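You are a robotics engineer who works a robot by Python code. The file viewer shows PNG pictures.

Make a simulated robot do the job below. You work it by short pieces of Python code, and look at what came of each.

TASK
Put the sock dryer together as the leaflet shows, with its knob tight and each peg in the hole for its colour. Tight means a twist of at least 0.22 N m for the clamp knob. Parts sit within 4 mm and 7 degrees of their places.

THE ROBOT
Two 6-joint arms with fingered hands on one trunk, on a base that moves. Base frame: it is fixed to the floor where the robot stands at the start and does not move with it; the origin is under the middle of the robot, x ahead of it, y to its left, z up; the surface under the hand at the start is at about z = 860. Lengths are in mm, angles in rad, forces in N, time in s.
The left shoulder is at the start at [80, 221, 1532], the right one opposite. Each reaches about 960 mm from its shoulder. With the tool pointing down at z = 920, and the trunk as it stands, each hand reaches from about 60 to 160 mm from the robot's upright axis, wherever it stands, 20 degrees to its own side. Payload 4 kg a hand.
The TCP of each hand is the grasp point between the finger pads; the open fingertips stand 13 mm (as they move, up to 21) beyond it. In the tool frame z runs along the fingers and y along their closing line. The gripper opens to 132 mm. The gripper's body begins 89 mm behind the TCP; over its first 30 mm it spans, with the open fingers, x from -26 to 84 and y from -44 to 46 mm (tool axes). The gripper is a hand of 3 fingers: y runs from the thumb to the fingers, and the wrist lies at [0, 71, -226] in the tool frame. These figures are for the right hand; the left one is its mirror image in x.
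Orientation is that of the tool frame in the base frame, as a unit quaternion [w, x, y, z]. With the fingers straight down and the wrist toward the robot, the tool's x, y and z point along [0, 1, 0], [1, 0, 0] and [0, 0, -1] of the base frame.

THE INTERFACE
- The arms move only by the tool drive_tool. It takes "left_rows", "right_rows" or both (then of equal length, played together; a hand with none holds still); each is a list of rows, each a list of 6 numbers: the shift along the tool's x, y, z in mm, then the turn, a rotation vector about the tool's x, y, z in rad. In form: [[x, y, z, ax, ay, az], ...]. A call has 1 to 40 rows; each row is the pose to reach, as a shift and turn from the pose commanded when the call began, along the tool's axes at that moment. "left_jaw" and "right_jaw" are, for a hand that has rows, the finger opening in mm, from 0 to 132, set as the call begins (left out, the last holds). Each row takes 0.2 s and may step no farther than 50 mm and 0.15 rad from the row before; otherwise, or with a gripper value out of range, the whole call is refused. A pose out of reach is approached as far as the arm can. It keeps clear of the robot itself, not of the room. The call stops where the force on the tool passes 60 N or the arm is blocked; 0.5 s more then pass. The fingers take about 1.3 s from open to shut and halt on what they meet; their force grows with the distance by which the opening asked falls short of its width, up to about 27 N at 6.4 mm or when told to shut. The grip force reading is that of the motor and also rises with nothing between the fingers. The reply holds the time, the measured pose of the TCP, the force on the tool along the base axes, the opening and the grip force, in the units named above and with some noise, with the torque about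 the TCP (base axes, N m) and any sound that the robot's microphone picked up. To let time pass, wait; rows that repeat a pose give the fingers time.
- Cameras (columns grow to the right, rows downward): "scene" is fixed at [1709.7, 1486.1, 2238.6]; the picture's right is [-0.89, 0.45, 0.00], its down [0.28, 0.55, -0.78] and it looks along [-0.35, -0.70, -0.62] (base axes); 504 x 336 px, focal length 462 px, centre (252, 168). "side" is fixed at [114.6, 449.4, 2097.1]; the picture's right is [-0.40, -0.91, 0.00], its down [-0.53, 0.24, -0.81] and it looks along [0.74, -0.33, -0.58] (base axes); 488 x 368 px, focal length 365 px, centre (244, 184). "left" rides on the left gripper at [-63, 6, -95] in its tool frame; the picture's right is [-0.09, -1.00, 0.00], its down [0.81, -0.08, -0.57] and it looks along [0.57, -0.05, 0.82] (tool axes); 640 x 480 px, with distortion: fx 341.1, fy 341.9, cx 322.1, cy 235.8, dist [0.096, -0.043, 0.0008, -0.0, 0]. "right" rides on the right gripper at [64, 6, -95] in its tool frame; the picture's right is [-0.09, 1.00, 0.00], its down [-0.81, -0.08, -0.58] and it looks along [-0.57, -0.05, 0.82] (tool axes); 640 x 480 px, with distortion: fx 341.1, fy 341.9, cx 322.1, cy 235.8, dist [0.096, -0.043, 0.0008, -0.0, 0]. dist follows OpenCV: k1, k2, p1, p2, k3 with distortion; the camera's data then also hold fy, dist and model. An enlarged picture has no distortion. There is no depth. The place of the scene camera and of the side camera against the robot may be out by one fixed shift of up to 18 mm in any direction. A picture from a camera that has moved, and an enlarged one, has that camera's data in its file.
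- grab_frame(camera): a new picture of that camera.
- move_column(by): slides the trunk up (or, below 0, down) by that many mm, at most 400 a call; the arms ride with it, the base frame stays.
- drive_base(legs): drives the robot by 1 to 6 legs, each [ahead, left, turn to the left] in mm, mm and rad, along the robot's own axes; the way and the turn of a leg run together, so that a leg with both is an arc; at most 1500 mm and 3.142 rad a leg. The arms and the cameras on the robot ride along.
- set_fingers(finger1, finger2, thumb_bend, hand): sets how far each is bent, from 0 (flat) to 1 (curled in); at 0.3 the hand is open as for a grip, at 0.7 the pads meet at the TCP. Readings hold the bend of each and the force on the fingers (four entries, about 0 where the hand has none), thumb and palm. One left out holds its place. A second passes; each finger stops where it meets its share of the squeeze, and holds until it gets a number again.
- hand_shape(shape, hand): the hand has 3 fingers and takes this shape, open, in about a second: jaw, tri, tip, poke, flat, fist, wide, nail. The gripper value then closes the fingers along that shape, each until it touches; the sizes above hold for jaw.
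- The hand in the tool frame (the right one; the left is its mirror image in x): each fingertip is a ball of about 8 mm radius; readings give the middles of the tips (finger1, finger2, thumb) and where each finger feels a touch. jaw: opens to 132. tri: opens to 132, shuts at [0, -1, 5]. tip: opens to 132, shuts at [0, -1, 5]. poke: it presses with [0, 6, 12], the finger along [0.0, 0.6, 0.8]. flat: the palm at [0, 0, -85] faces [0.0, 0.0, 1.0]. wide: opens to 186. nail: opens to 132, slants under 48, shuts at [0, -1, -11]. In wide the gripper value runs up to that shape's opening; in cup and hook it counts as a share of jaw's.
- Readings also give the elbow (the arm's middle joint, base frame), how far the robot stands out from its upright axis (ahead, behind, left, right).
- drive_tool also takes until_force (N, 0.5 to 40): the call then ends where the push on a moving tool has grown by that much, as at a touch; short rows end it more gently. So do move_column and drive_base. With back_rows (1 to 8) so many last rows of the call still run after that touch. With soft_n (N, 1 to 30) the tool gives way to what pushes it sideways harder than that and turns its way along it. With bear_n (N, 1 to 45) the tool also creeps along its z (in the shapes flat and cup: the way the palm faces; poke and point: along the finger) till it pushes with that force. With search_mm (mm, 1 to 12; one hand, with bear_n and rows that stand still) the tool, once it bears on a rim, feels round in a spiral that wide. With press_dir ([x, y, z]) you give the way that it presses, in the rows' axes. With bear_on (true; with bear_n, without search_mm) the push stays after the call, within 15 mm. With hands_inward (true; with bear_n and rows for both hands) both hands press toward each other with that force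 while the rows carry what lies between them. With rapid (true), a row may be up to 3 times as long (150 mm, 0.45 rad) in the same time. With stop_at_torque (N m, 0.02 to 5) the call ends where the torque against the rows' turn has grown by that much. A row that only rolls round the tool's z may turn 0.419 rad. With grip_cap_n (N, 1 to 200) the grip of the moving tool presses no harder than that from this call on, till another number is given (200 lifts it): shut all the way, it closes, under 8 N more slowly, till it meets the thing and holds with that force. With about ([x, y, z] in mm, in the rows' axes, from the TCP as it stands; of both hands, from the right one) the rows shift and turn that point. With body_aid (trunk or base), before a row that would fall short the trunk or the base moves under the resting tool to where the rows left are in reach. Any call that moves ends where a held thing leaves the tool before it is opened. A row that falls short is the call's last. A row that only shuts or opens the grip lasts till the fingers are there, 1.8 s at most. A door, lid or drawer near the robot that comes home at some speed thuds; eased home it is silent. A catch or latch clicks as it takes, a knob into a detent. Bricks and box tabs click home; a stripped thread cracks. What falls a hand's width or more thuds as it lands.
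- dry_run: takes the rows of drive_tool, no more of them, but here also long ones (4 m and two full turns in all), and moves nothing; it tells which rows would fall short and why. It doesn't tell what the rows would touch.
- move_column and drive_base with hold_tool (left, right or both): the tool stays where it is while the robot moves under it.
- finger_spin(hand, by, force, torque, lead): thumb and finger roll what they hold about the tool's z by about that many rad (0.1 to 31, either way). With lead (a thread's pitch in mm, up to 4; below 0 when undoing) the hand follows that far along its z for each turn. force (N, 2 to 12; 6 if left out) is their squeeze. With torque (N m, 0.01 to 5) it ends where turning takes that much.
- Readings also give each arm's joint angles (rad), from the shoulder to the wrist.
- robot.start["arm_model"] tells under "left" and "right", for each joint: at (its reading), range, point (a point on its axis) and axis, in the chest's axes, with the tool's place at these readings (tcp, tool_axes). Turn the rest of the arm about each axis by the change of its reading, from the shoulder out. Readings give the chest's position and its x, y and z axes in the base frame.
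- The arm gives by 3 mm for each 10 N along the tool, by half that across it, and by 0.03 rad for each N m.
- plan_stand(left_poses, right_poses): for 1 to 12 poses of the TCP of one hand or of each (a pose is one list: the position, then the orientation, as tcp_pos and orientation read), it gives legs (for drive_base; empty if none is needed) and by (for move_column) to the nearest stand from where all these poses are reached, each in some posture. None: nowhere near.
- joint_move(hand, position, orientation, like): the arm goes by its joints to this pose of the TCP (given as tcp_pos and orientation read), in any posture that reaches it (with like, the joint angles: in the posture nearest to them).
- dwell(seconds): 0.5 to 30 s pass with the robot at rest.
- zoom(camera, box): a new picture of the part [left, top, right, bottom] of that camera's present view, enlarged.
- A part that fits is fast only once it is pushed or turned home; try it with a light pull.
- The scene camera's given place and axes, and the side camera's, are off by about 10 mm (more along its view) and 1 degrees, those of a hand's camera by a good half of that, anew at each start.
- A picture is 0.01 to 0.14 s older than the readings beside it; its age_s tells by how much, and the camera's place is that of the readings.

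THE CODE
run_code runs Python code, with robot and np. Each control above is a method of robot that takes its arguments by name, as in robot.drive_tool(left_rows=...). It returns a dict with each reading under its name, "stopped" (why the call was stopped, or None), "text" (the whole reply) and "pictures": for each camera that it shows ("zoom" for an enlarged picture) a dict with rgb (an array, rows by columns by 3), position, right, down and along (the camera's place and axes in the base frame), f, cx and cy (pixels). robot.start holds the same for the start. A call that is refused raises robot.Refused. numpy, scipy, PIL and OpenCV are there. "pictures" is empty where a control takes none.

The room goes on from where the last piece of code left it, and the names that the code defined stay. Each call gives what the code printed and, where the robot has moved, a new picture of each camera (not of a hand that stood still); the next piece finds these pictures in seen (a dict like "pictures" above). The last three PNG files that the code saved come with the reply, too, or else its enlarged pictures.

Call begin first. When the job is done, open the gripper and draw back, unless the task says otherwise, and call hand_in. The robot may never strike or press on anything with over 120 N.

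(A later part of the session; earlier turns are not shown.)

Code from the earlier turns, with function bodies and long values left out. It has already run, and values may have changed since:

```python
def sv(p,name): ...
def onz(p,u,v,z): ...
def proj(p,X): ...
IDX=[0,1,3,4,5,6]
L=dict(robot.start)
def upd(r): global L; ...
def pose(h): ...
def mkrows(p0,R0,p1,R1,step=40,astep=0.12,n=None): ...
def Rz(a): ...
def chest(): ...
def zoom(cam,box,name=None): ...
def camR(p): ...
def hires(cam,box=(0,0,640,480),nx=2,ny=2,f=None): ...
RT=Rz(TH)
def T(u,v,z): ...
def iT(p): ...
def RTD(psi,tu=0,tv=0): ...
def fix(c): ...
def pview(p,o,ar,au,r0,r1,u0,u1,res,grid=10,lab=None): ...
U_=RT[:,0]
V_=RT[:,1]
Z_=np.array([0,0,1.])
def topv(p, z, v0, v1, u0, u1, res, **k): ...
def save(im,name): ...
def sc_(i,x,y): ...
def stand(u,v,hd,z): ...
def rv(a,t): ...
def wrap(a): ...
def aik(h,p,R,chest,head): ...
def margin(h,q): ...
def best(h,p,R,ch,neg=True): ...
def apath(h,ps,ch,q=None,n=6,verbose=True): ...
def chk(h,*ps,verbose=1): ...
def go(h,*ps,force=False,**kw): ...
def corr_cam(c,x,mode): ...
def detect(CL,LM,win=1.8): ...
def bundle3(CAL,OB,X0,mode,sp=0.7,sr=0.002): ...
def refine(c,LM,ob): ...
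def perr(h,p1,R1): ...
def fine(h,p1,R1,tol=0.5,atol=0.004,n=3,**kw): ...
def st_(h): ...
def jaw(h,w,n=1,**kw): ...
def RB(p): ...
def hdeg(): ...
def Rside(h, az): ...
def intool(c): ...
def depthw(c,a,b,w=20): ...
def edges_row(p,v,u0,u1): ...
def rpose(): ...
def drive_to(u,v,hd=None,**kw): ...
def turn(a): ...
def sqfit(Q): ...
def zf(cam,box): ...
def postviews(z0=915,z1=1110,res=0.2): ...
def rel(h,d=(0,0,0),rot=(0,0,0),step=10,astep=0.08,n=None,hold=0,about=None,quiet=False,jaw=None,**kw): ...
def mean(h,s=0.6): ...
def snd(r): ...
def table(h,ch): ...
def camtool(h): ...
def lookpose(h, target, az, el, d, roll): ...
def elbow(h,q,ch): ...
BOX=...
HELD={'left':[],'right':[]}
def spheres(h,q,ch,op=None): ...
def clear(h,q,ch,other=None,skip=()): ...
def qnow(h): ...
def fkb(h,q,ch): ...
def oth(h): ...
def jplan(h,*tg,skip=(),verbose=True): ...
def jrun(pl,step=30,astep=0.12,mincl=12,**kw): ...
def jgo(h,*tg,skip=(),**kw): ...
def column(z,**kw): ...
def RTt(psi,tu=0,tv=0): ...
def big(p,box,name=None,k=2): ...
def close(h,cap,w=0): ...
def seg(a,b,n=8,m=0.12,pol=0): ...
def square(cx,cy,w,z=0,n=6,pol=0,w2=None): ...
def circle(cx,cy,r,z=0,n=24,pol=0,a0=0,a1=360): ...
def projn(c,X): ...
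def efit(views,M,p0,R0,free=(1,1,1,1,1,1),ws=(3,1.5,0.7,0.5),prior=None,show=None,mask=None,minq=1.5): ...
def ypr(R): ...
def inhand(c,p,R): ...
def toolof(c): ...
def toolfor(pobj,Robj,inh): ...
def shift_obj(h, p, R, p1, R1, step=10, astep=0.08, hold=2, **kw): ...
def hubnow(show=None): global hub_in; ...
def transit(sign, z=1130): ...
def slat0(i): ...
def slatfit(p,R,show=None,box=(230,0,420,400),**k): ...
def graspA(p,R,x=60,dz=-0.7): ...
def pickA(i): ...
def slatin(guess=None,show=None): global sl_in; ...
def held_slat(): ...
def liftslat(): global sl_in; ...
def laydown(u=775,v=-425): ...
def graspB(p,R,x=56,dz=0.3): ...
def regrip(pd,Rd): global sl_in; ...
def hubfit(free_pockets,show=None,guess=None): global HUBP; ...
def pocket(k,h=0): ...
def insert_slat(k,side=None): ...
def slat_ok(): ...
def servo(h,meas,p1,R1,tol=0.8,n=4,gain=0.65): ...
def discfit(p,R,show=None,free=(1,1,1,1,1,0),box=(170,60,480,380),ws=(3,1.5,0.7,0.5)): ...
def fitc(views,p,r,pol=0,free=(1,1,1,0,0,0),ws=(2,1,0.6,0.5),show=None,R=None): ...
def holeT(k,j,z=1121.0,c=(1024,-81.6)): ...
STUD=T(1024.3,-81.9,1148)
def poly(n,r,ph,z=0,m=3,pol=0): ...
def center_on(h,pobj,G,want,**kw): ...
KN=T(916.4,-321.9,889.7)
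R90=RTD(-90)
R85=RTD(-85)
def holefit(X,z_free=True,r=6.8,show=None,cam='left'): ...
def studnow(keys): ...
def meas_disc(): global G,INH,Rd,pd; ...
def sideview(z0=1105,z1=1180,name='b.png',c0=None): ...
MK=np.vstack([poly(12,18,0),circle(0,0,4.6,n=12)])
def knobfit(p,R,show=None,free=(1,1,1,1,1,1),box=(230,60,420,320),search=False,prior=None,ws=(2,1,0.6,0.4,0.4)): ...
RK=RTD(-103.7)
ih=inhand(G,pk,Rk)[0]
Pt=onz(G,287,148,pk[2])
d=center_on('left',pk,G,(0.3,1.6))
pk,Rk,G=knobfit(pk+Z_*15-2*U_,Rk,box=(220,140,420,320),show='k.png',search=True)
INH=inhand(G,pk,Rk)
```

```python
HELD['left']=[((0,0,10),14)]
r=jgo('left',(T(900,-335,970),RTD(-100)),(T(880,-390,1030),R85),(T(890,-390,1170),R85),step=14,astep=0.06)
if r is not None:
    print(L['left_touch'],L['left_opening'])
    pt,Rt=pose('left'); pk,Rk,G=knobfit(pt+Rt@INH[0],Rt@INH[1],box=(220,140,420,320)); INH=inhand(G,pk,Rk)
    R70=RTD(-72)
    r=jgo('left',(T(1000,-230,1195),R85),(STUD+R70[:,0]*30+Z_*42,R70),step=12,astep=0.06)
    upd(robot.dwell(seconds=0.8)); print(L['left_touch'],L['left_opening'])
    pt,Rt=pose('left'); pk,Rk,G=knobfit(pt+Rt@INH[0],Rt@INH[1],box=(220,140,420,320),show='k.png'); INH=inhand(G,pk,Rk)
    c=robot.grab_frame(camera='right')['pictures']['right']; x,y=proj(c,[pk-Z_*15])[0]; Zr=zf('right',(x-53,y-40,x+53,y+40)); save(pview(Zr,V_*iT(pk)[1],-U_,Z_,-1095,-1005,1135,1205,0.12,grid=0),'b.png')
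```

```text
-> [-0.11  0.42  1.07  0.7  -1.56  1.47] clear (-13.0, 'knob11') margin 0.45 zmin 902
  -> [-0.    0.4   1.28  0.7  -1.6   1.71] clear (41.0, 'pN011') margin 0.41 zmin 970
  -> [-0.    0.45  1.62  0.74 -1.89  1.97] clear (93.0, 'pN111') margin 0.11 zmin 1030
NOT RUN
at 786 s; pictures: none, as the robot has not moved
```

```python
BOX.pop('knob')
r=jgo('left',(T(900,-335,970),RTD(-100)),(T(880,-390,1030),R85),(T(890,-390,1170),R85),step=14,astep=0.06,mincl=8)
if r is not None:
    print(L['left_touch'],L['left_opening'])
    pt,Rt=pose('left'); pk,Rk,G=knobfit(pt+Rt@INH[0],Rt@INH[1],box=(220,140,420,320)); INH=inhand(G,pk,Rk)
    R70=RTD(-72)
    r=jgo('left',(T(1000,-230,1195),R85),(STUD+R70[:,0]*30+Z_*42,R70),step=12,astep=0.06)
    upd(robot.dwell(seconds=0.8)); print(L['left_touch'],L['left_opening'])
    pt,Rt=pose('left'); pk,Rk,G=knobfit(pt+Rt@INH[0],Rt@INH[1],box=(220,140,420,320),show='k.png'); INH=inhand(G,pk,Rk)
    c=robot.grab_frame(camera='right')['pictures']['right']; x,y=proj(c,[pk-Z_*15])[0]; Zr=zf('right',(x-53,y-40,x+53,y+40)); save(pview(Zr,V_*iT(pk)[1],-U_,Z_,-1095,-1005,1135,1205,0.12,grid=0),'b.png')
```

```text
-> [-0.11  0.42  1.07  0.7  -1.56  1.47] clear (9.0, 'mat11') margin 0.45 zmin 902
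  -> [-0.    0.4   1.28  0.7  -1.6   1.71] clear (41.0, 'pN011') margin 0.41 zmin 970
  -> [-0.    0.45  1.62  0.74 -1.89  1.97] clear (93.0, 'pN111') margin 0.11 zmin 1030
left t 792.4 T [ 889.7 -389.1 1170.5] F [-0.1  0.  -0.5] M [-0.02  0.01  0.01] open 28.8 grip 9.7 J [-0.    0.44  1.65  0.74 -1.91  1.98] 
[[-9.1, 15.7, 4.4], [9.5, 16.2, 5.2], [0.2, -15.9, 4.4]] 28.8
knob [ 892.04 -390.51 1170.98] [46.47 -1.38  2.98] {'n': 38, 'N': 48, 'med': 0.082, 'inl': 37} in hand [ 1.55  0.95 -1.83] [-1.4 -3. ]
  -> [-0.38  0.29  1.95  0.64 -1.83  2.33] clear (47.0, 'S-v11') margin 0.18 zmin 1171
  -> [-0.76  0.35  1.84  0.31 -1.56  2.75] clear (18.0, 'stud11') margin 0.26 zmin 1189
left t 799.9 T [1051.   -73.5 1191.6] F [ 0.4 -0.8 -0.6] M [ 0.02  0.02 -0.01] open 29.0 grip 9.7 J [-0.77  0.35  1.86  0.31 -1.57  2.75] 
[[-9.1, 16.1, 5.0], [8.3, 15.7, 5.0], [-0.3, -15.6, 3.9]] 29.0
knob [1054.95  -73.67 1189.1 ] [62.54 -0.15  2.41] {'n': 36, 'N': 48, 'med': 0.058, 'inl': 33} in hand [ 1.92  1.03 -0.75] [ 0.6 -2.3]
at 801 s; pictures: scene, left, side, k.png, b.png
```

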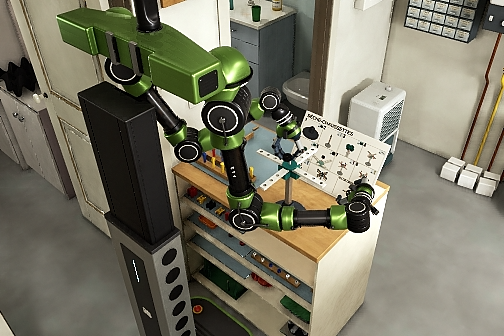

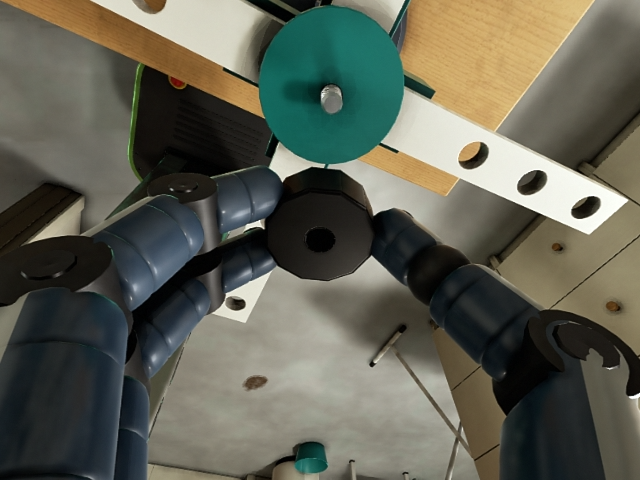

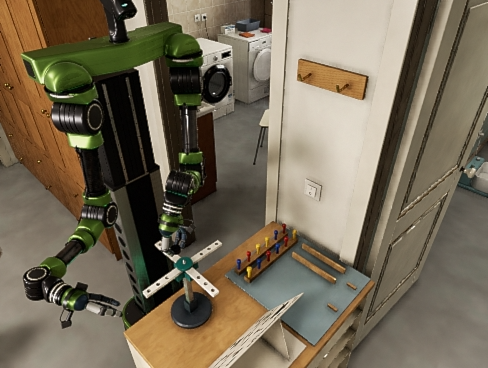

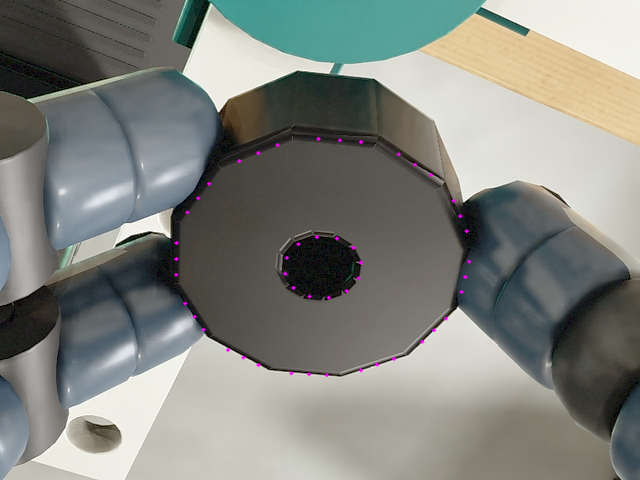

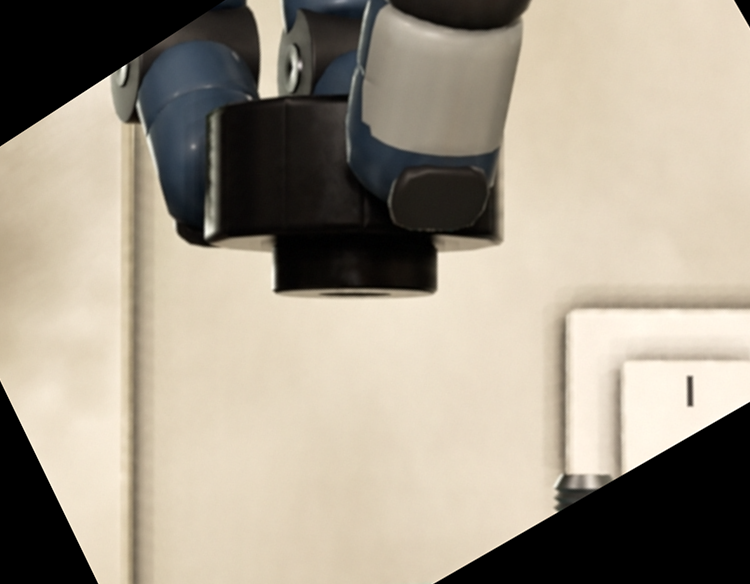

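```python
def knobmodel(p,R,campos):
    c=R.T@(campos-p); a=np.arctan2(c[1],c[0])
    def sel(M,lo,hi):
        d=np.abs(wrap(np.arctan2(M[:,1],M[:,0])-a)); return M[(d>=np.radians(lo))&(d<=np.radians(hi))]
    return np.vstack([sel(poly(12,18,0,z=-0.7,m=4),105,180),sel(poly(12,18,0,z=-15.3,m=4),0,48),sel(poly(12,18,0,z=-0.7,m=4),0,45),poly(12,4.75,0,z=0,m=1)])
def knobfit2(p,R,show=None,box=(220,140,420,320),free=(1,1,1,1,1,1),ws=(1.5,0.8,0.4,0.3,0.3)):
    G=zf('left',box); G['rgb']=(255*(G['rgb']/255.)**0.5).astype('u1')
    M=knobmodel(p,R,G['position']); p,R,q=efit(G,M,p,R,show=show,free=free,ws=ws); ih=inhand(G,p,R)
    print('knob',iT(p).round(2),ypr(R),q,'in hand',ih[0].round(2),np.degrees(ih[1][:2,2]).round(1)); return p,R,G
Rk0=RT@Rz(62.5)
pk,Rk,G=knobfit2(pk+Z_*1.5,Rk0,show='k.png'); pk,Rk,G=knobfit2(pk,Rk,show='k.png'); INH=inhand(G,pk,Rk)
G1=zf('left',(280,60,386,140)); ps,_,q=fitc([G1],onz(G1,*proj(G1,[T(1023.5,-82,1148)])[0],1148),2.9,free=(1,1,0,0,0,0),ws=(1.0,0.5,0.3),show='a.png'); print('stud',iT(ps),q)
REF={}
for k,j,z in [(1,0,1120.5),(1,1,1119),(1,2,1117.5)]:
    pp,q,_=holefit(holeT(k,j,z)); REF[k,j]=pp; print(k,j,iT(pp).round(2),q)
```

```text
knob [1053.63  -74.66 1191.39] [62.8   0.82 -0.02] {'n': 46, 'N': 57, 'med': 0.053, 'inl': 45} in hand [ 0.36  1.56 -3.03] [0.8 0.3]
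knob [1053.58  -74.52 1191.25] [61.94  0.05  0.7 ] {'n': 47, 'N': 57, 'med': 0.046, 'inl': 47} in hand [ 0.35  1.41 -2.9 ] [ 0.3 -0.6]
stud [1023.653  -82.289 1148.   ] {'n': 11, 'N': 24, 'med': 0.157, 'inl': 11}
1 0 [1025.67   -8.21 1121.7 ] {'n': 19, 'N': 24, 'med': 0.032, 'inl': 19}
1 1 [1025.99   25.87 1122.84] {'n': 20, 'N': 24, 'med': 0.033, 'inl': 20}
1 2 [1027.11   63.83 1119.04] {'n': 19, 'N': 24, 'med': 0.036, 'inl': 19}
at 801 s; pictures: k.png, a.png
```

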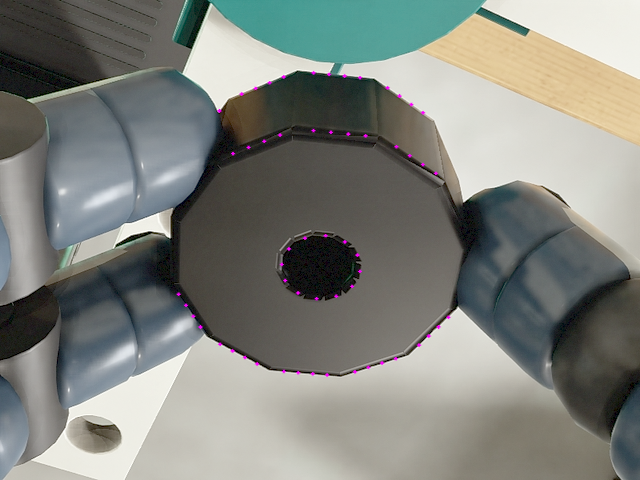

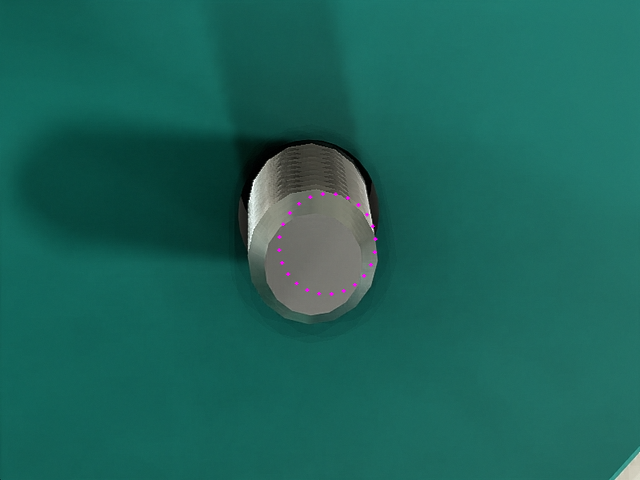

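```python
ps=onz(G1,314,264,1148); ps,_,q=fitc([G1],ps,2.9,free=(1,1,0,0,0,0),ws=(0.3,0.3)); print('stud',iT(ps),q)
KEYS=[(1,0),(1,1)]
def meas_knob(show=None):
    global pk,Rk,G,INH
    upd(robot.dwell(seconds=0.6)); pt,Rt=pose('left'); pk,Rk,G=knobfit2(pt+Rt@INH[0],Rt@INH[1],show=show); INH=inhand(G,pk,Rk)
    s=studnow(KEYS); e=iT(pk-Rk[:,2]*22-s); print('knob bottom - stud',e.round(2),L['left_fingertips']); return e
shift_obj('left',pk,Rk,ps+Z_*(22+12),Rk,step=8,hold=0); rel('left',(0,0,-7),step=4,hold=3)
e=meas_knob()
for i in range(4):
    if np.abs(e[:2]).max()<0.7: break
    rel('left',(-0.65*e[0],-0.65*e[1],0),step=2,hold=3); e=meas_knob()
sideview(1115,1190); sv(robot.grab_frame(camera='left')['pictures']['left'],'a.png')
```

```text
stud [1025.084  -82.568 1148.   ] {'n': 20, 'N': 24, 'med': 0.031, 'inl': 20}
left t 801.9 T [1023.1  -81.8 1181.4] F [-0.2 -0.9  0.8] M [ 0.03  0.01 -0.01] open 29.0 grip 10.1 J [-0.71  0.37  1.79  0.34 -1.54  2.69] 
left t 803.0 T [1023.8  -80.3 1173.9] F [-0.4 -0.6 -1. ] M [-0.01 -0.01 -0.01] open 29.0 grip 9.9 J [-0.71  0.36  1.78  0.34 -1.52  2.69] 
knob [1025.53  -81.31 1174.17] [62.1  -0.28  0.42] {'n': 46, 'N': 57, 'med': 0.036, 'inl': 46} in hand [ 0.59  1.4  -2.56] [-0.1 -0.5]
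    (1, 0) [-0.83  1.17  0.  ] 19
    (1, 1) [-1.25  0.68  0.  ] 17
knob bottom - stud [1.6  0.17 4.17] [[-12.2, 21.4, 4.7], [11.7, 20.7, 4.6], [0.5, -22.3, 4.1]]
left t 804.5 T [1023.   -81.7 1173.8] F [-0.1 -1.   0.6] M [ 0.01 -0.    0.01] open 29.0 grip 9.8 J [-0.71  0.36  1.78  0.34 -1.52  2.69] 
knob [1024.06  -82.33 1174.89] [61.92 -0.48  0.51] {'n': 50, 'N': 57, 'med': 0.036, 'inl': 50} in hand [ 0.61  1.37 -2.49] [-0.2 -0.6]
    (1, 0) [-0.66  0.75  0.  ] 20
    (1, 1) [-1.1   0.42  0.  ] 22
knob bottom - stud [ 0.04 -0.54  4.9 ] [[-12.2, 21.4, 4.7], [11.7, 20.7, 4.6], [0.5, -22.3, 4.1]]
at 805 s; pictures: scene, left, side, b.png, a.png
```

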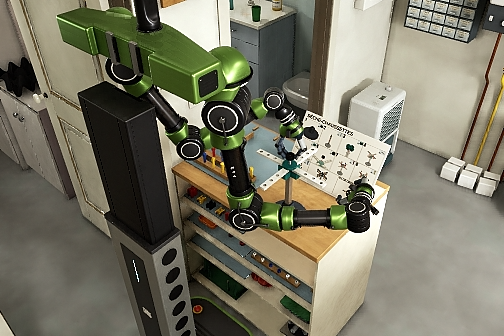

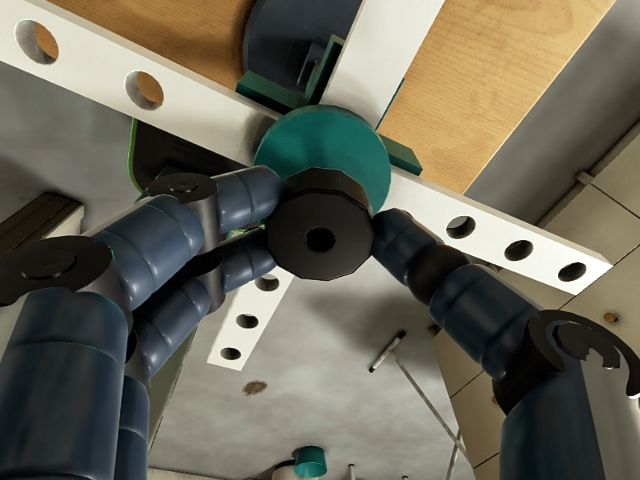

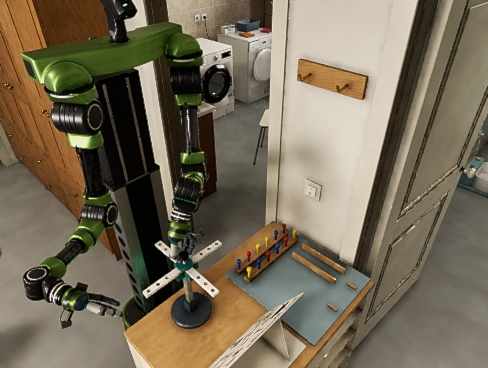

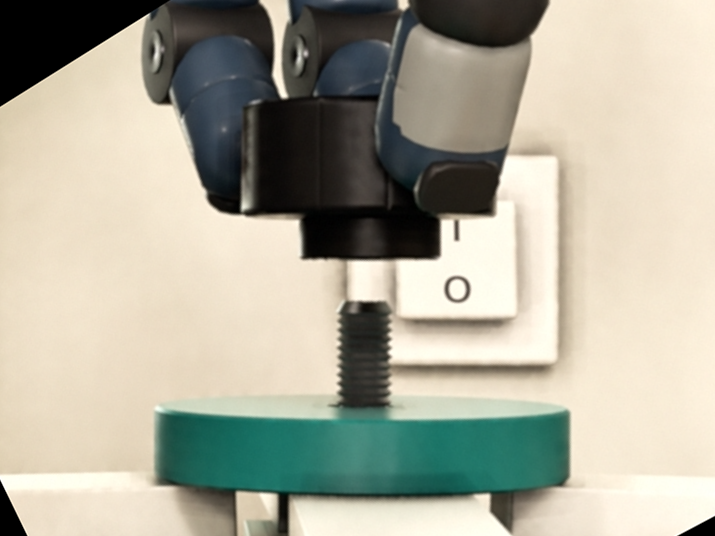

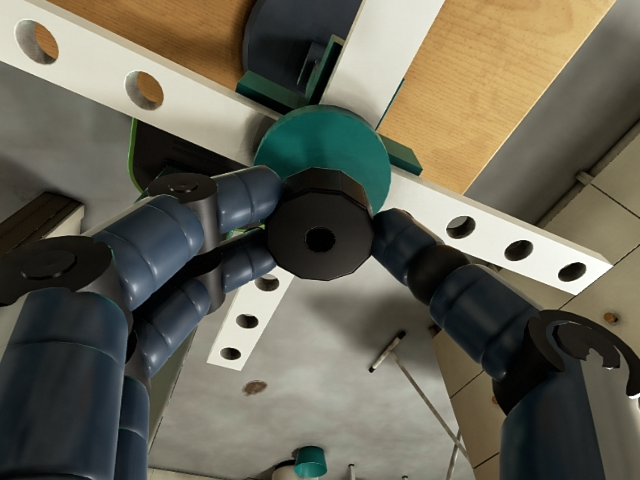

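```python
r=rel('left',(0.8,0.4,-3),step=1,hold=3)
a=sideview(1115,1190,name=None)
r=rel('left',(0,0,-10),step=0.7,until_force=2.5)
upd(robot.dwell(seconds=0.6)); st_('left'); b=sideview(1115,1190,name=None); save(np.hstack([a[:,120:600],b[:,120:600]]),'b.png'); e=meas_knob()
```

```text
left t 806.6 T [1023.1  -82.9 1170.6] F [ 0.4 -0.8 -0.3] M [0.   0.   0.01] open 29.0 grip 10.1 J [-0.71  0.36  1.78  0.34 -1.52  2.68] 
left t 809.8 T [1024.3  -81.  1162.4] F [ 0.   0.6 -0.1] M [ 0.    0.01 -0.01] open 29.1 grip 10.2 J [-0.71  0.35  1.76  0.34 -1.49  2.68] 
left t 810.4 T [1024.4  -81.6 1162.2] F [ 0.1 -0.6 -1. ] M [-0.    0.02 -0.01] open 29.1 grip 10.0 J [-0.71  0.35  1.76  0.34 -1.49  2.68] 
knob [1025.23  -83.42 1162.03] [62.1   1.22 -0.9 ] {'n': 48, 'N': 57, 'med': 0.028, 'inl': 46} in hand [ 0.79  2.33 -2.54] [0.9 1.3]
    (1, 0) [-0.48 -0.09  0.  ] 19
    (1, 1) [-0.92 -0.63  0.  ] 21
knob bottom - stud [ 0.37 -0.15 -7.97] [[-11.3, 21.2, 5.5], [11.0, 22.2, 4.9], [0.2, -21.3, 3.2]]
at 811 s; pictures: scene, left, side, b.png
```

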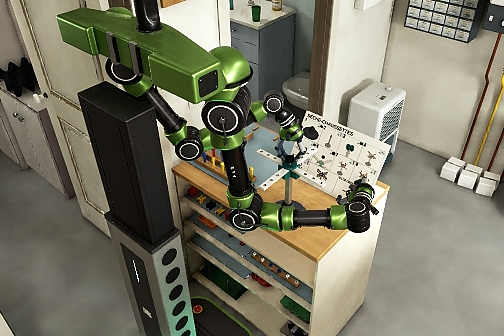

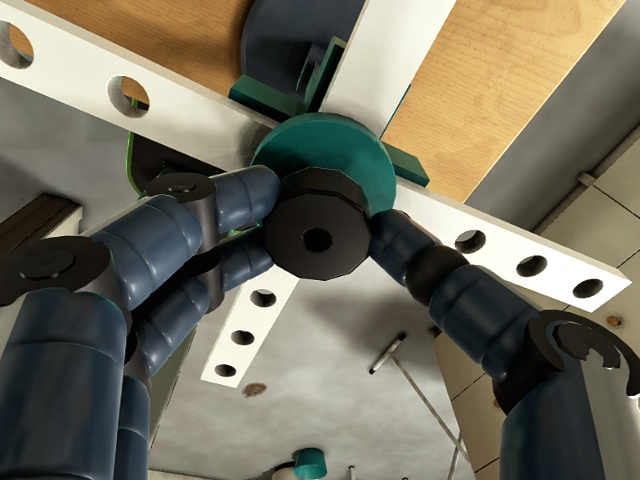

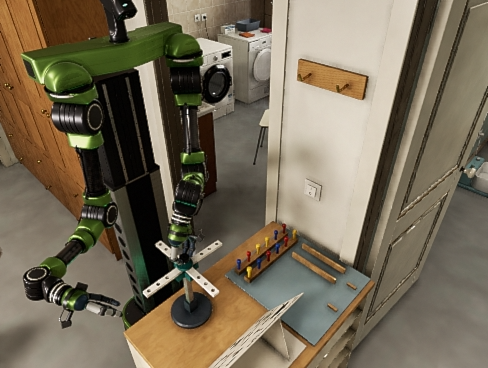

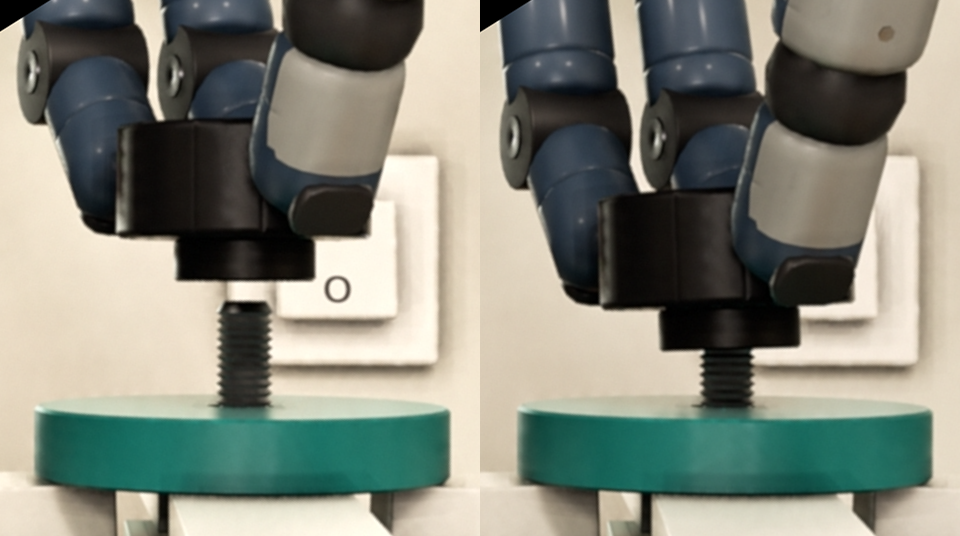

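```python
r=rel('left',(0,0,-8),step=0.7,until_force=2.5)
upd(robot.dwell(seconds=0.6)); st_('left'); sideview(1115,1190); e=meas_knob(); print(L['text'])
```

```text
left t 813.4 T [1023.8  -81.2 1156.6] F [0.3 0.4 0. ] M [-0.03 -0.03  0.01] open 28.6 grip 10.6 J [-0.71  0.35  1.75  0.34 -1.48  2.67] stopped in row 9 (left hand): the force on the tool changed by as much as was asked; the commanded pose now lies on the row's line, as far along as the tool got
left t 814.0 T [1024.   -81.4 1156.7] F [0.7 0.1 0.3] M [-0.03  0.    0.02] open 27.9 grip 10.2 J [-0.71  0.35  1.75  0.34 -1.48  2.67] 
knob [1024.9   -82.1  1157.98] [62.45  1.58  4.21] {'n': 34, 'N': 57, 'med': 0.065, 'inl': 32} in hand [ 0.77  1.29 -2.99] [ 2.8 -3.4]
    (1, 0) [-0.93 -0.82  0.  ] 16
    (1, 1) [-1.5  -1.68  0.  ] 20
knob bottom - stud [  0.42   0.1  -11.95] [[-12.0, 21.1, 5.0], [11.3, 21.5, 5.0], [-0.6, -23.5, 4.2]]
clock: 814.6
left_tcp_pos: [979.9, 308.1, 1156.8]
left_orientation: [0.001, 0.94, 0.342, 0.001]
left_wrist_force: [-0.2, -0.2, 1.0]
left_mean force: [0.01, -0.28, 0.54]
left_ft_torque: [-0.04, -0.04, 0.0]
left_opening: 27.5
left_gripper_force: 9.7
left_shape: jaw
left_bend: [0.62, 0.62, 0.61]
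left_finger forces: [5.6, 5.0, 0.1, 0.0, 9.2, 0.0]
left_fingertips: [[-12.0, 21.1, 5.0], [11.3, 21.5, 5.0], [-0.6, -23.5, 4.2]]
left_touch: [[-8.9, 16.5, 5.9], [9.3, 16.0, 5.3], [0.3, -16.0, 4.3]]
left_joint angles: [-0.714, 0.349, 0.0, 1.751, 0.342, -1.482, 2.674]
left_elbow: [1325.3, 150.9, 1247.0]
right_tcp_pos: [879.1, 548.3, 1140.0]
right_orientation: [0.115, 0.481, 0.743, -0.451]
right_wrist_force: [0.1, 0.7, -1.0]
right_mean force: [0.1, -0.09, -0.07]
right_ft_torque: [-0.01, -0.02, -0.01]
right_opening: 59.8
right_gripper_force: 0.1
right_shape: jaw
right_bend: [0.52, 0.52, 0.52]
right_finger forces: [0.0, 0.0, 0.0, 0.0, 0.0, 0.0]
right_fingertips: [[11.7, 38.7, 5.6], [-12.2, 37.6, 4.7], [-0.1, -39.0, 4.2]]
right_joint angles: [1.011, 0.016, 0.0, 1.726, 1.464, -1.391, 2.407]
right_elbow: [1277.2, 537.2, 1209.9]
trunk travel left (down, up): [-837.0, 3.0]
robot x, y, heading: [1472.5, 335.1, -2.755]
stands out: [551.0, 290.0, 320.0, 607.0]
chest position: [1466.7, 335.5, 1583.9]
chest axes: [[-0.9261, -0.3772, -0.0017], [0.3772, -0.9262, 0.0014], [-0.0022, 0.0007, 1.0]]
at 815 s; pictures: scene, left, side, b.png
```

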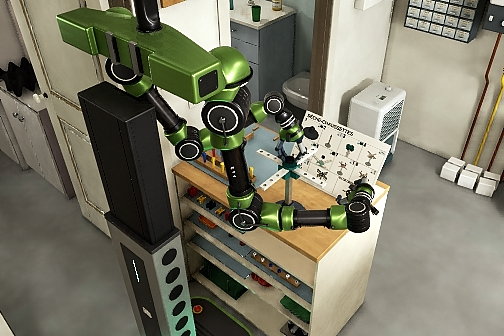

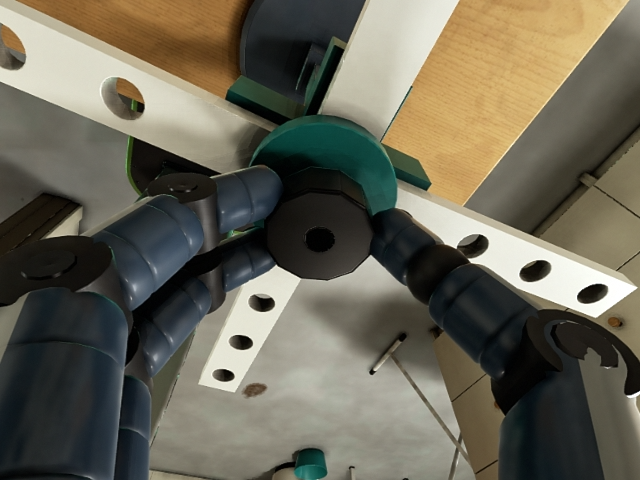

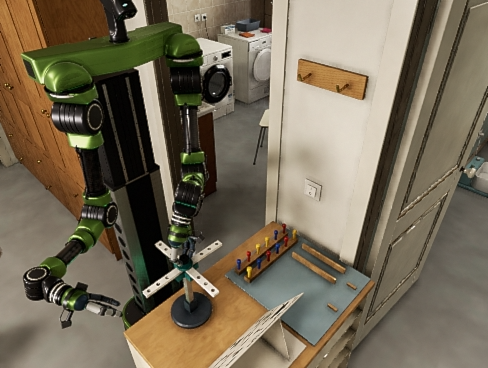

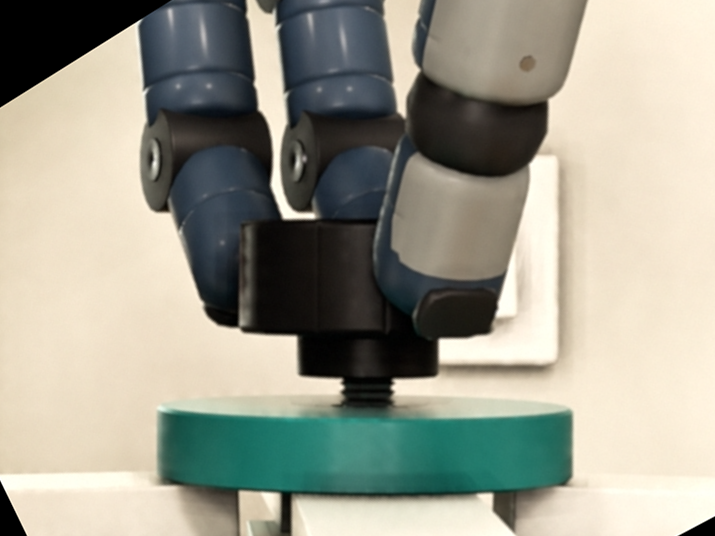

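```python
for psi in (-55,-60,-72,-110,-120,-130,-135,-140,-150):
    m,q=best('left',T(1024,-82,1155),RTD(psi),chest()); print(psi,round(m,2),q[IDX].round(2))
def psinow(h='left'):
    y=iT(pose(h)[1][:,1]); return np.degrees(np.arctan2(y[1],y[0]))
def stroke(deg,per=0.1,about=(0.4,1.3,0),dz=0.0,**kw):
    n=int(np.ceil(abs(np.radians(deg))/per)); rows=[[0,0,dz*(i+1)/n,0,0,float(np.radians(deg)*(i+1)/n)] for i in range(n)]
    r=upd(robot.drive_tool(left_rows=rows,about=list(about),**kw)); snd(r); st_('left'); print('   psi',round(psinow(),1),'tips',L['left_fingertips']); return r
def armyaw(show=None):
    # yaw of the whole dryer, from the side camera against a kept picture
    return zoom('side',[130,225,240,335])
SIDE0=armyaw()
r=stroke(45,bear_n=2.5,stop_at_torque=0.15)
upd(robot.dwell(seconds=0.6)); st_('left'); sideview(1115,1190)
```

```text
-55 0.05 [-0.74  0.32  1.77  0.14 -1.41  2.95]
-60 0.14 [-0.73  0.33  1.76  0.21 -1.42  2.87]
-72 0.34 [-0.7   0.34  1.74  0.35 -1.47  2.66]
-110 0.26 [-0.65  0.43  1.6   0.68 -1.75  2.09]
-120 0.17 [-0.64  0.46  1.55  0.73 -1.84  1.95]
-130 0.08 [-0.64  0.5   1.5   0.76 -1.93  1.81]
-135 0.03 [-0.64  0.51  1.47  0.77 -1.97  1.74]
-140 -0.01 [-0.64  0.53  1.44  0.77 -2.02  1.67]
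-150 -0.11 [-0.65  0.56  1.39  0.77 -2.11  1.53]
left t 816.7 T [1024.4  -80.7 1157.8] F [-0.1 -1.   1.4] M [-0.07  0.06  0.05] open 27.5 grip 9.8 J [-0.65  0.46  1.57  0.71 -1.81  2.01] 
   psi -116.9 tips [[-12.0, 21.1, 5.0], [12.2, 21.6, 5.1], [-0.6, -23.5, 4.2]]
left t 817.3 T [1024.4  -80.8 1157.8] F [0.2 0.2 3.1] M [-0.02  0.02  0.06] open 27.5 grip 9.8 J [-0.65  0.46  1.57  0.71 -1.82  2.01]
at 817 s; pictures: scene, left, side, b.png
```

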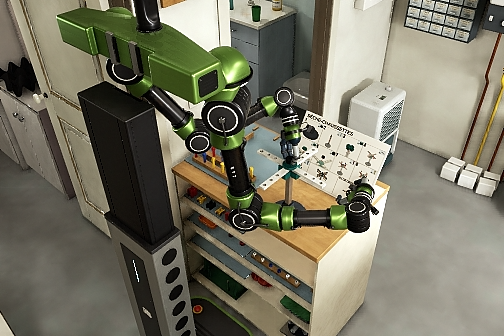

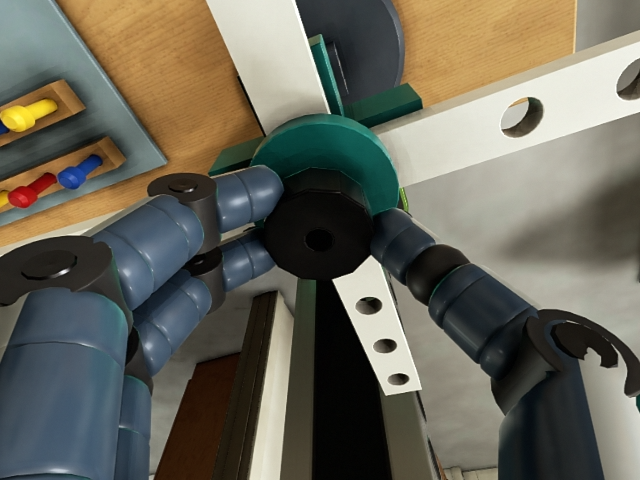

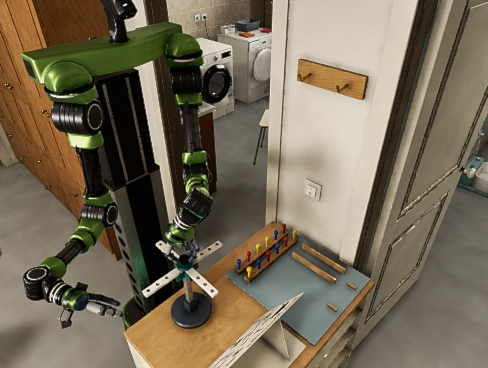

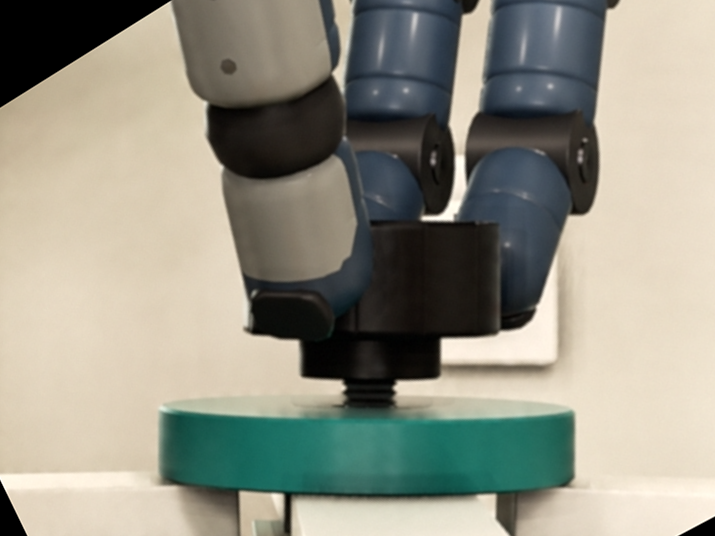

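```python
OFF=np.array([0.4,1.3,0])
def regrip(psi,z,c=(1024.2,-81.7),cap=10,op=46):
    upd(robot.drive_tool(left_rows=[[0]*6]*2,left_jaw=op))
    R1=RTD(psi); p1=T(c[0],c[1],z)-R1@OFF
    p0,R0=pose('left'); rows=mkrows(p0,R0,p1,R1,10,0.14); rows+=[rows[-1]]*2
    r=upd(robot.drive_tool(left_rows=rows)); snd(r)
    e=iT(p1-pose('left')[0])
    if np.abs(e[:2]).max()>1.2: rel('left',e*0.7,step=3,hold=2,quiet=True)
    upd(robot.drive_tool(left_rows=[[0]*6],left_jaw=0,grip_cap_n=cap)); upd(robot.drive_tool(left_rows=[[0]*6]*2)); st_('left')
ims=[sideview(1125,1165,name=None)[:,200:540]]
r=stroke(5,bear_n=2.0,stop_at_torque=0.15)
zk=1157.0
for i in range(6):
    regrip(-62,zk); r=stroke(60,per=0.12,bear_n=2.0,stop_at_torque=0.15); zk-=0.2
    if r['stopped']: break
    if i in (2,5): ims.append(sideview(1125,1165,name=None)[:,200:540])
save(np.hstack(ims),'b.png')
```

```text
left t 818.0 T [1024.7  -81.1 1157.9] F [-0.3  0.1  1.9] M [-0.04  0.04  0.06] open 27.5 grip 10.3 J [-0.65  0.47  1.56  0.73 -1.86  1.94] 
   psi -121.6 tips [[-12.0, 21.1, 5.0], [12.2, 21.6, 5.1], [-0.6, -23.5, 4.2]]
left t 824.1 T [1024.   -80.9 1156.4] F [ 0.5 -0.3  0. ] M [-0.04 -0.04  0.  ] open 28.8 grip 9.9 J [-0.74  0.34  1.77  0.23 -1.44  2.84] 
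left t 826.6 T [1026.   -81.6 1156.3] F [-0.3 -1.2  2.6] M [-0.03  0.01  0.06] open 28.7 grip 10.2 J [-0.65  0.47  1.56  0.73 -1.85  1.94] 
   psi -121.9 tips [[-12.4, 21.9, 4.8], [11.8, 21.7, 5.0], [0.6, -21.8, 3.7]]
left t 832.3 T [1022.7  -81.4 1155.9] F [ 0.3  0.2 -0.6] M [-0.02  0.01 -0.03] open 28.5 grip 7.4 J [-0.73  0.34  1.76  0.23 -1.44  2.83] 
left t 834.6 T [1023.3  -81.1 1156. ] F [-0.1  0.7  3.1] M [-0.04  0.01  0.04] open 28.1 grip 10.2 J [-0.65  0.47  1.55  0.73 -1.86  1.93] 
   psi -122.0 tips [[-12.5, 20.1, 4.4], [12.2, 22.5, 5.1], [-0.2, -21.6, 4.6]]
left t 840.3 T [1022.1  -80.8 1155.9] F [-0.  -1.4 -0.3] M [-0.   -0.03  0.  ] open 28.9 grip 10.1 J [-0.74  0.34  1.76  0.23 -1.44  2.83] 
left t 842.7 T [1024.9  -79.9 1155.4] F [0.3 0.8 3. ] M [0.01 0.01 0.05] open 29.3 grip 9.7 J [-0.65  0.47  1.56  0.72 -1.85  1.93] 
   psi -122.0 tips [[-11.7, 22.8, 5.0], [12.4, 21.8, 4.7], [-0.1, -21.8, 4.0]]
left t 849.1 T [1025.1  -80.6 1155.5] F [-0.2 -0.6  0.1] M [0.   0.   0.05] open 30.3 grip 10.3 J [-0.74  0.33  1.77  0.22 -1.43  2.84] 
left t 851.5 T [1025.2  -80.1 1154. ] F [-1.7  0.5  3. ] M [-0.04  0.01 -0.01] open 30.4 grip 9.9 J [-0.65  0.47  1.55  0.73 -1.85  1.94] 
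   psi -122.0 tips [[-12.6, 21.1, 5.1], [12.1, 21.8, 4.5], [0.1, -22.6, 2.6]]
left t 857.3 T [1023.5  -80.8 1156.2] F [ 0.   0.5 -0.1] M [0.02 0.   0.03] open 28.7 grip 8.3 J [-0.74  0.33  1.77  0.22 -1.43  2.84] 
left t 859.6 T [1024.4  -80.7 1153.7] F [0.4 0.8 2.3] M [-0.03 -0.02  0.  ] open 28.6 grip 10.2 J [-0.65  0.46  1.56  0.73 -1.85  1.93] 
   psi -121.9 tips [[-11.6, 21.8, 5.1], [12.0, 22.1, 4.6], [1.6, -21.5, 3.7]]
left t 865.5 T [1023.3  -80.1 1155.7] F [-0.5  0.5 -0.1] M [-0.03 -0.01  0.  ] open 28.6 grip 9.4 J [-0.73  0.34  1.76  0.23 -1.43  2.83] 
left t 867.9 T [1023.1  -79.6 1155.6] F [ 1.  -0.4  1.3] M [-0.01 -0.01  0.04] open 28.6 grip 10.5 J [-0.65  0.47  1.54  0.73 -1.85  1.93] 
   psi -122.0 tips [[-12.0, 20.9, 4.2], [11.3, 21.7, 4.8], [0.1, -21.9, 3.7]]
at 868 s; pictures: scene, left, side, b.png
```

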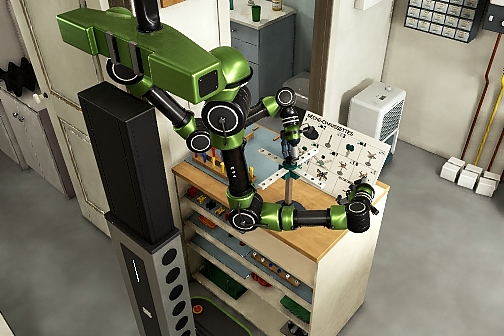

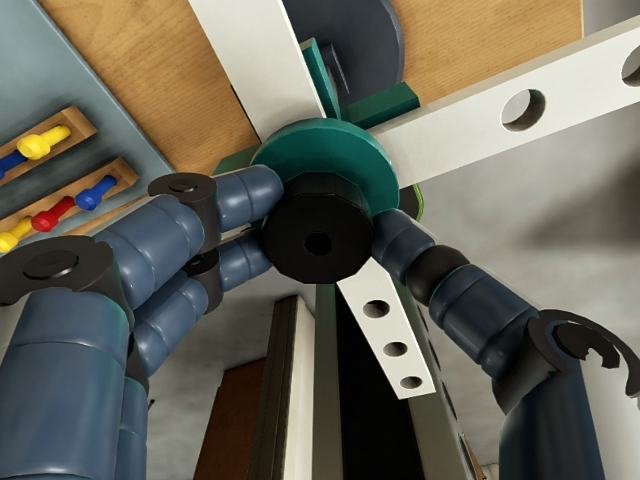

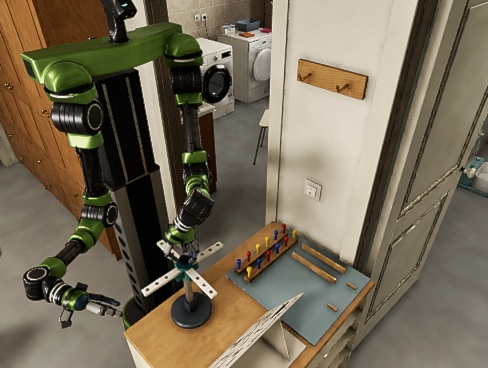

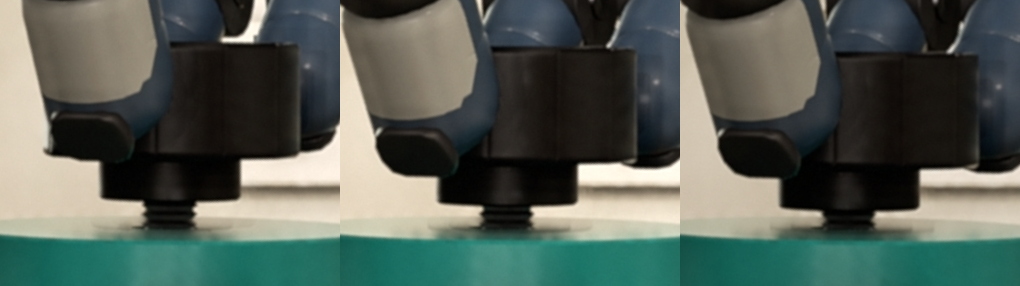

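```python
S1=armyaw(); save(np.hstack([SIDE0['rgb'],S1['rgb']]),'a.png')
Gh=fix(hires('left',(0,0,640,480),2,2)); save(topv(Gh,1121.5,-200,100,900,1200,0.4,grid=0),'t0.png')
Zb=zf('right',(430,0,630,150)); save(Zb['rgb'],'b.png')
```

```text
at 868 s; pictures: a.png, t0.png, b.png
```

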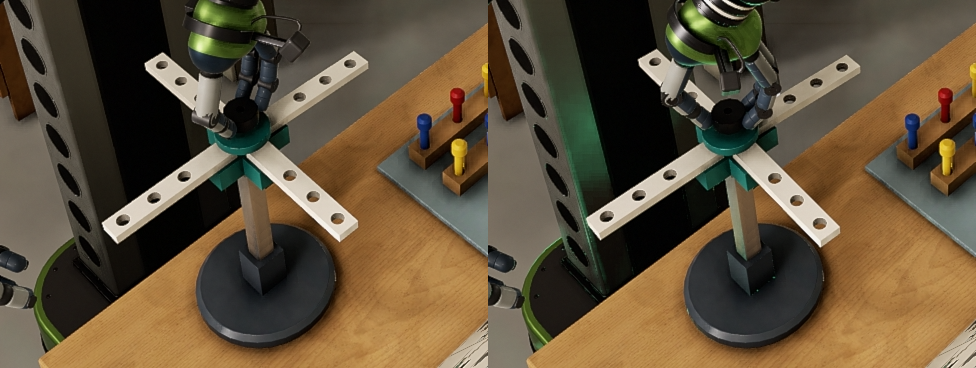

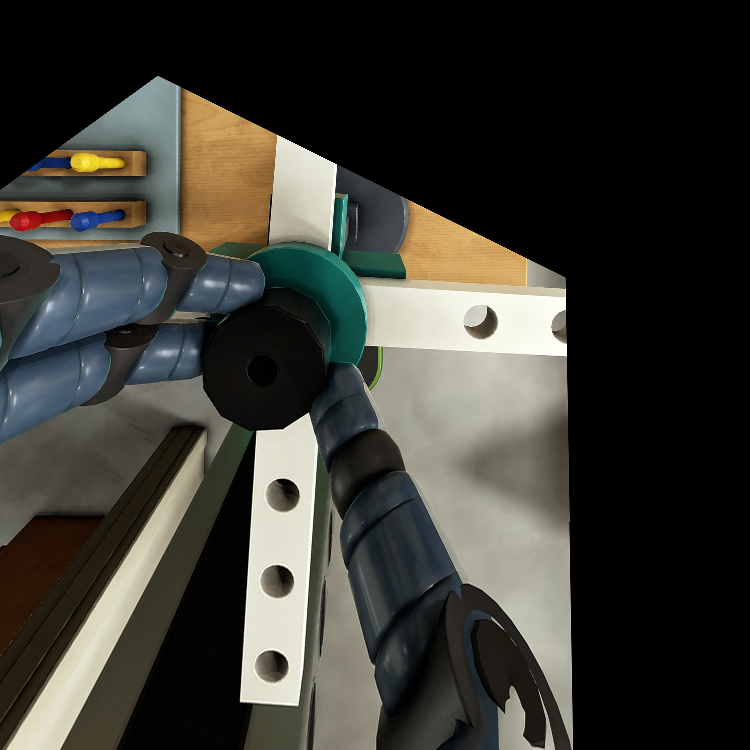

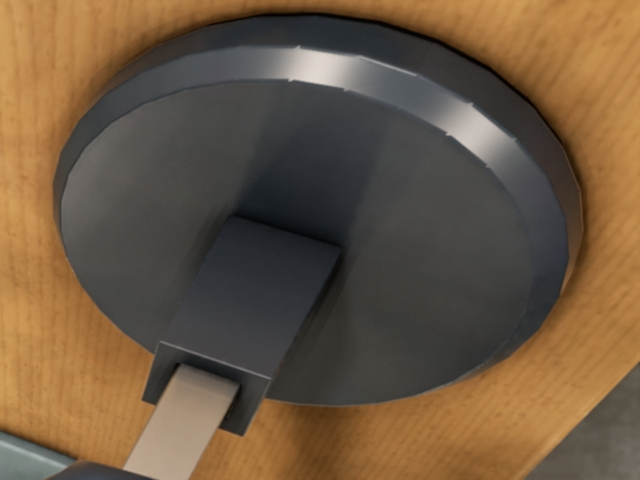

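```python
ims=[]
for i in range(9):
    regrip(-62,zk+0.5); r=stroke(60,per=0.12,bear_n=2.0,stop_at_torque=0.12); zk-=0.21
    if r['stopped']: break
    if i in (2,5,8): ims.append(sideview(1125,1165,name=None)[:,200:540])
if ims: save(np.hstack(ims),'b.png')
S1=armyaw(); save(np.hstack([SIDE0['rgb'],S1['rgb']]),'a.png')
```

```text
left t 873.8 T [1024.2  -79.9 1157. ] F [ 0.6 -1.   0.2] M [-0.01 -0.01 -0.03] open 29.5 grip 8.5 J [-0.74  0.34  1.77  0.23 -1.44  2.84] 
left t 876.1 T [1023.8  -80.5 1156.9] F [ 0.5 -0.5  2.2] M [-0.02 -0.02  0.06] open 29.9 grip 10.4 J [-0.65  0.47  1.55  0.74 -1.86  1.94] 
   psi -122.0 tips [[-11.4, 21.2, 6.4], [12.5, 22.1, 5.4], [-0.1, -23.4, 3.3]]
left t 883.1 T [1023.3  -81.  1156.2] F [ 0.1  0.7 -0.4] M [-0.   -0.03  0.01] open 28.6 grip 10.1 J [-0.74  0.33  1.77  0.22 -1.43  2.84] 
left t 885.6 T [1025.7  -80.  1154.8] F [-1.2  0.9  1.6] M [0.01 0.06 0.04] open 28.6 grip 9.6 J [-0.65  0.46  1.56  0.72 -1.85  1.93] 
   psi -122.1 tips [[-12.2, 22.3, 5.5], [12.7, 21.9, 4.3], [0.8, -21.6, 3.6]]
left t 891.6 T [1022.3  -79.9 1154.4] F [-0.3 -0.5  0.1] M [ 0.01 -0.04  0.04] open 30.6 grip 8.1 J [-0.73  0.34  1.76  0.23 -1.44  2.83] 
left t 894.0 T [1023.8  -80.3 1154. ] F [0.2 0.5 1.8] M [-0.01  0.04  0.05] open 29.6 grip 10.2 J [-0.65  0.48  1.54  0.73 -1.86  1.93] 
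   psi -122.4 tips [[-12.3, 19.8, 4.9], [11.0, 22.1, 5.4], [-0.8, -23.1, 3.3]]
left t 899.5 T [1022.7  -79.  1155.2] F [ 0.2 -0.8  0.4] M [-0.01 -0.02  0.02] open 29.8 grip 6.6 J [-0.74  0.33  1.76  0.22 -1.43  2.84] 
left t 901.8 T [1023.5  -80.6 1154.2] F [0.5 0.4 2.6] M [ 0.01 -0.    0.02] open 29.8 grip 10.6 J [-0.65  0.47  1.55  0.72 -1.85  1.94] 
   psi -121.6 tips [[-12.1, 21.8, 5.2], [11.4, 22.5, 6.0], [0.2, -22.0, 3.2]]
left t 907.5 T [1023.2  -80.1 1157.6] F [ 0.   0.3 -0.2] M [ 0.02 -0.02  0.03] open 29.6 grip 6.9 J [-0.74  0.33  1.77  0.23 -1.43  2.83] 
left t 909.8 T [1023.9  -80.8 1155.7] F [-0.6 -0.9  1.8] M [-0.01  0.01  0.04] open 30.0 grip 9.6 J [-0.65  0.47  1.55  0.74 -1.85  1.94] 
   psi -121.9 tips [[-12.3, 21.4, 4.5], [12.2, 22.3, 4.8], [0.5, -22.8, 3.0]]
left t 916.3 T [1022.8  -80.7 1153.9] F [-0.1  0.3  0.3] M [-0.01 -0.01  0.03] open 29.8 grip 10.2 J [-0.74  0.33  1.76  0.23 -1.43  2.83] 
left t 918.6 T [1025.8  -81.6 1153.6] F [0.3 0.2 2.9] M [-0.   -0.01  0.06] open 30.1 grip 10.2 J [-0.65  0.47  1.55  0.72 -1.85  1.93] 
   psi -122.1 tips [[-11.9, 21.0, 4.9], [11.4, 22.3, 4.5], [0.1, -23.8, 3.4]]
left t 925.5 T [1023.8  -82.1 1153.4] F [-0.1  0.1  0.1] M [-0.01 -0.01  0.03] open 30.6 grip 8.8 J [-0.73  0.33  1.76  0.23 -1.44  2.84] 
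left t 927.8 T [1024.3  -81.7 1153.5] F [-0.6  0.7  2.1] M [-0.03  0.03  0.07] open 29.3 grip 9.5 J [-0.65  0.47  1.55  0.74 -1.86  1.93] 
   psi -122.1 tips [[-11.4, 20.0, 3.9], [12.4, 21.6, 4.3], [-0.4, -23.3, 4.0]]
left t 934.0 T [1021.9  -80.  1153.7] F [ 1.  -0.3 -0.6] M [0.   0.   0.01] open 29.6 grip 8.4 J [-0.74  0.34  1.76  0.23 -1.43  2.83] 
left t 936.4 T [1022.6  -81.7 1153.6] F [0.4 0.7 2.1] M [-0.04  0.01  0.05] open 30.4 grip 10.0 J [-0.65  0.47  1.54  0.73 -1.85  1.93] 
   psi -122.0 tips [[-11.5, 21.0, 4.4], [12.5, 21.7, 4.2], [-0.3, -22.9, 2.5]]
left t 942.6 T [1024.3  -79.7 1153.2] F [ 0.1 -0.2 -1.2] M [-0.03  0.03  0.04] open 28.4 grip 10.1 J [-0.74  0.33  1.76  0.22 -1.43  2.84] 
left t 944.9 T [1025.3  -80.8 1152. ] F [ 1.3 -0.1  3.2] M [-0.03 -0.02  0.02] open 28.5 grip 9.5 J [-0.65  0.47  1.55  0.73 -1.84  1.93] 
   psi -121.8 tips [[-11.4, 22.3, 5.2], [11.7, 22.3, 4.9], [0.1, -20.5, 4.1]]
at 945 s; pictures: scene, side, b.png, a.png
```

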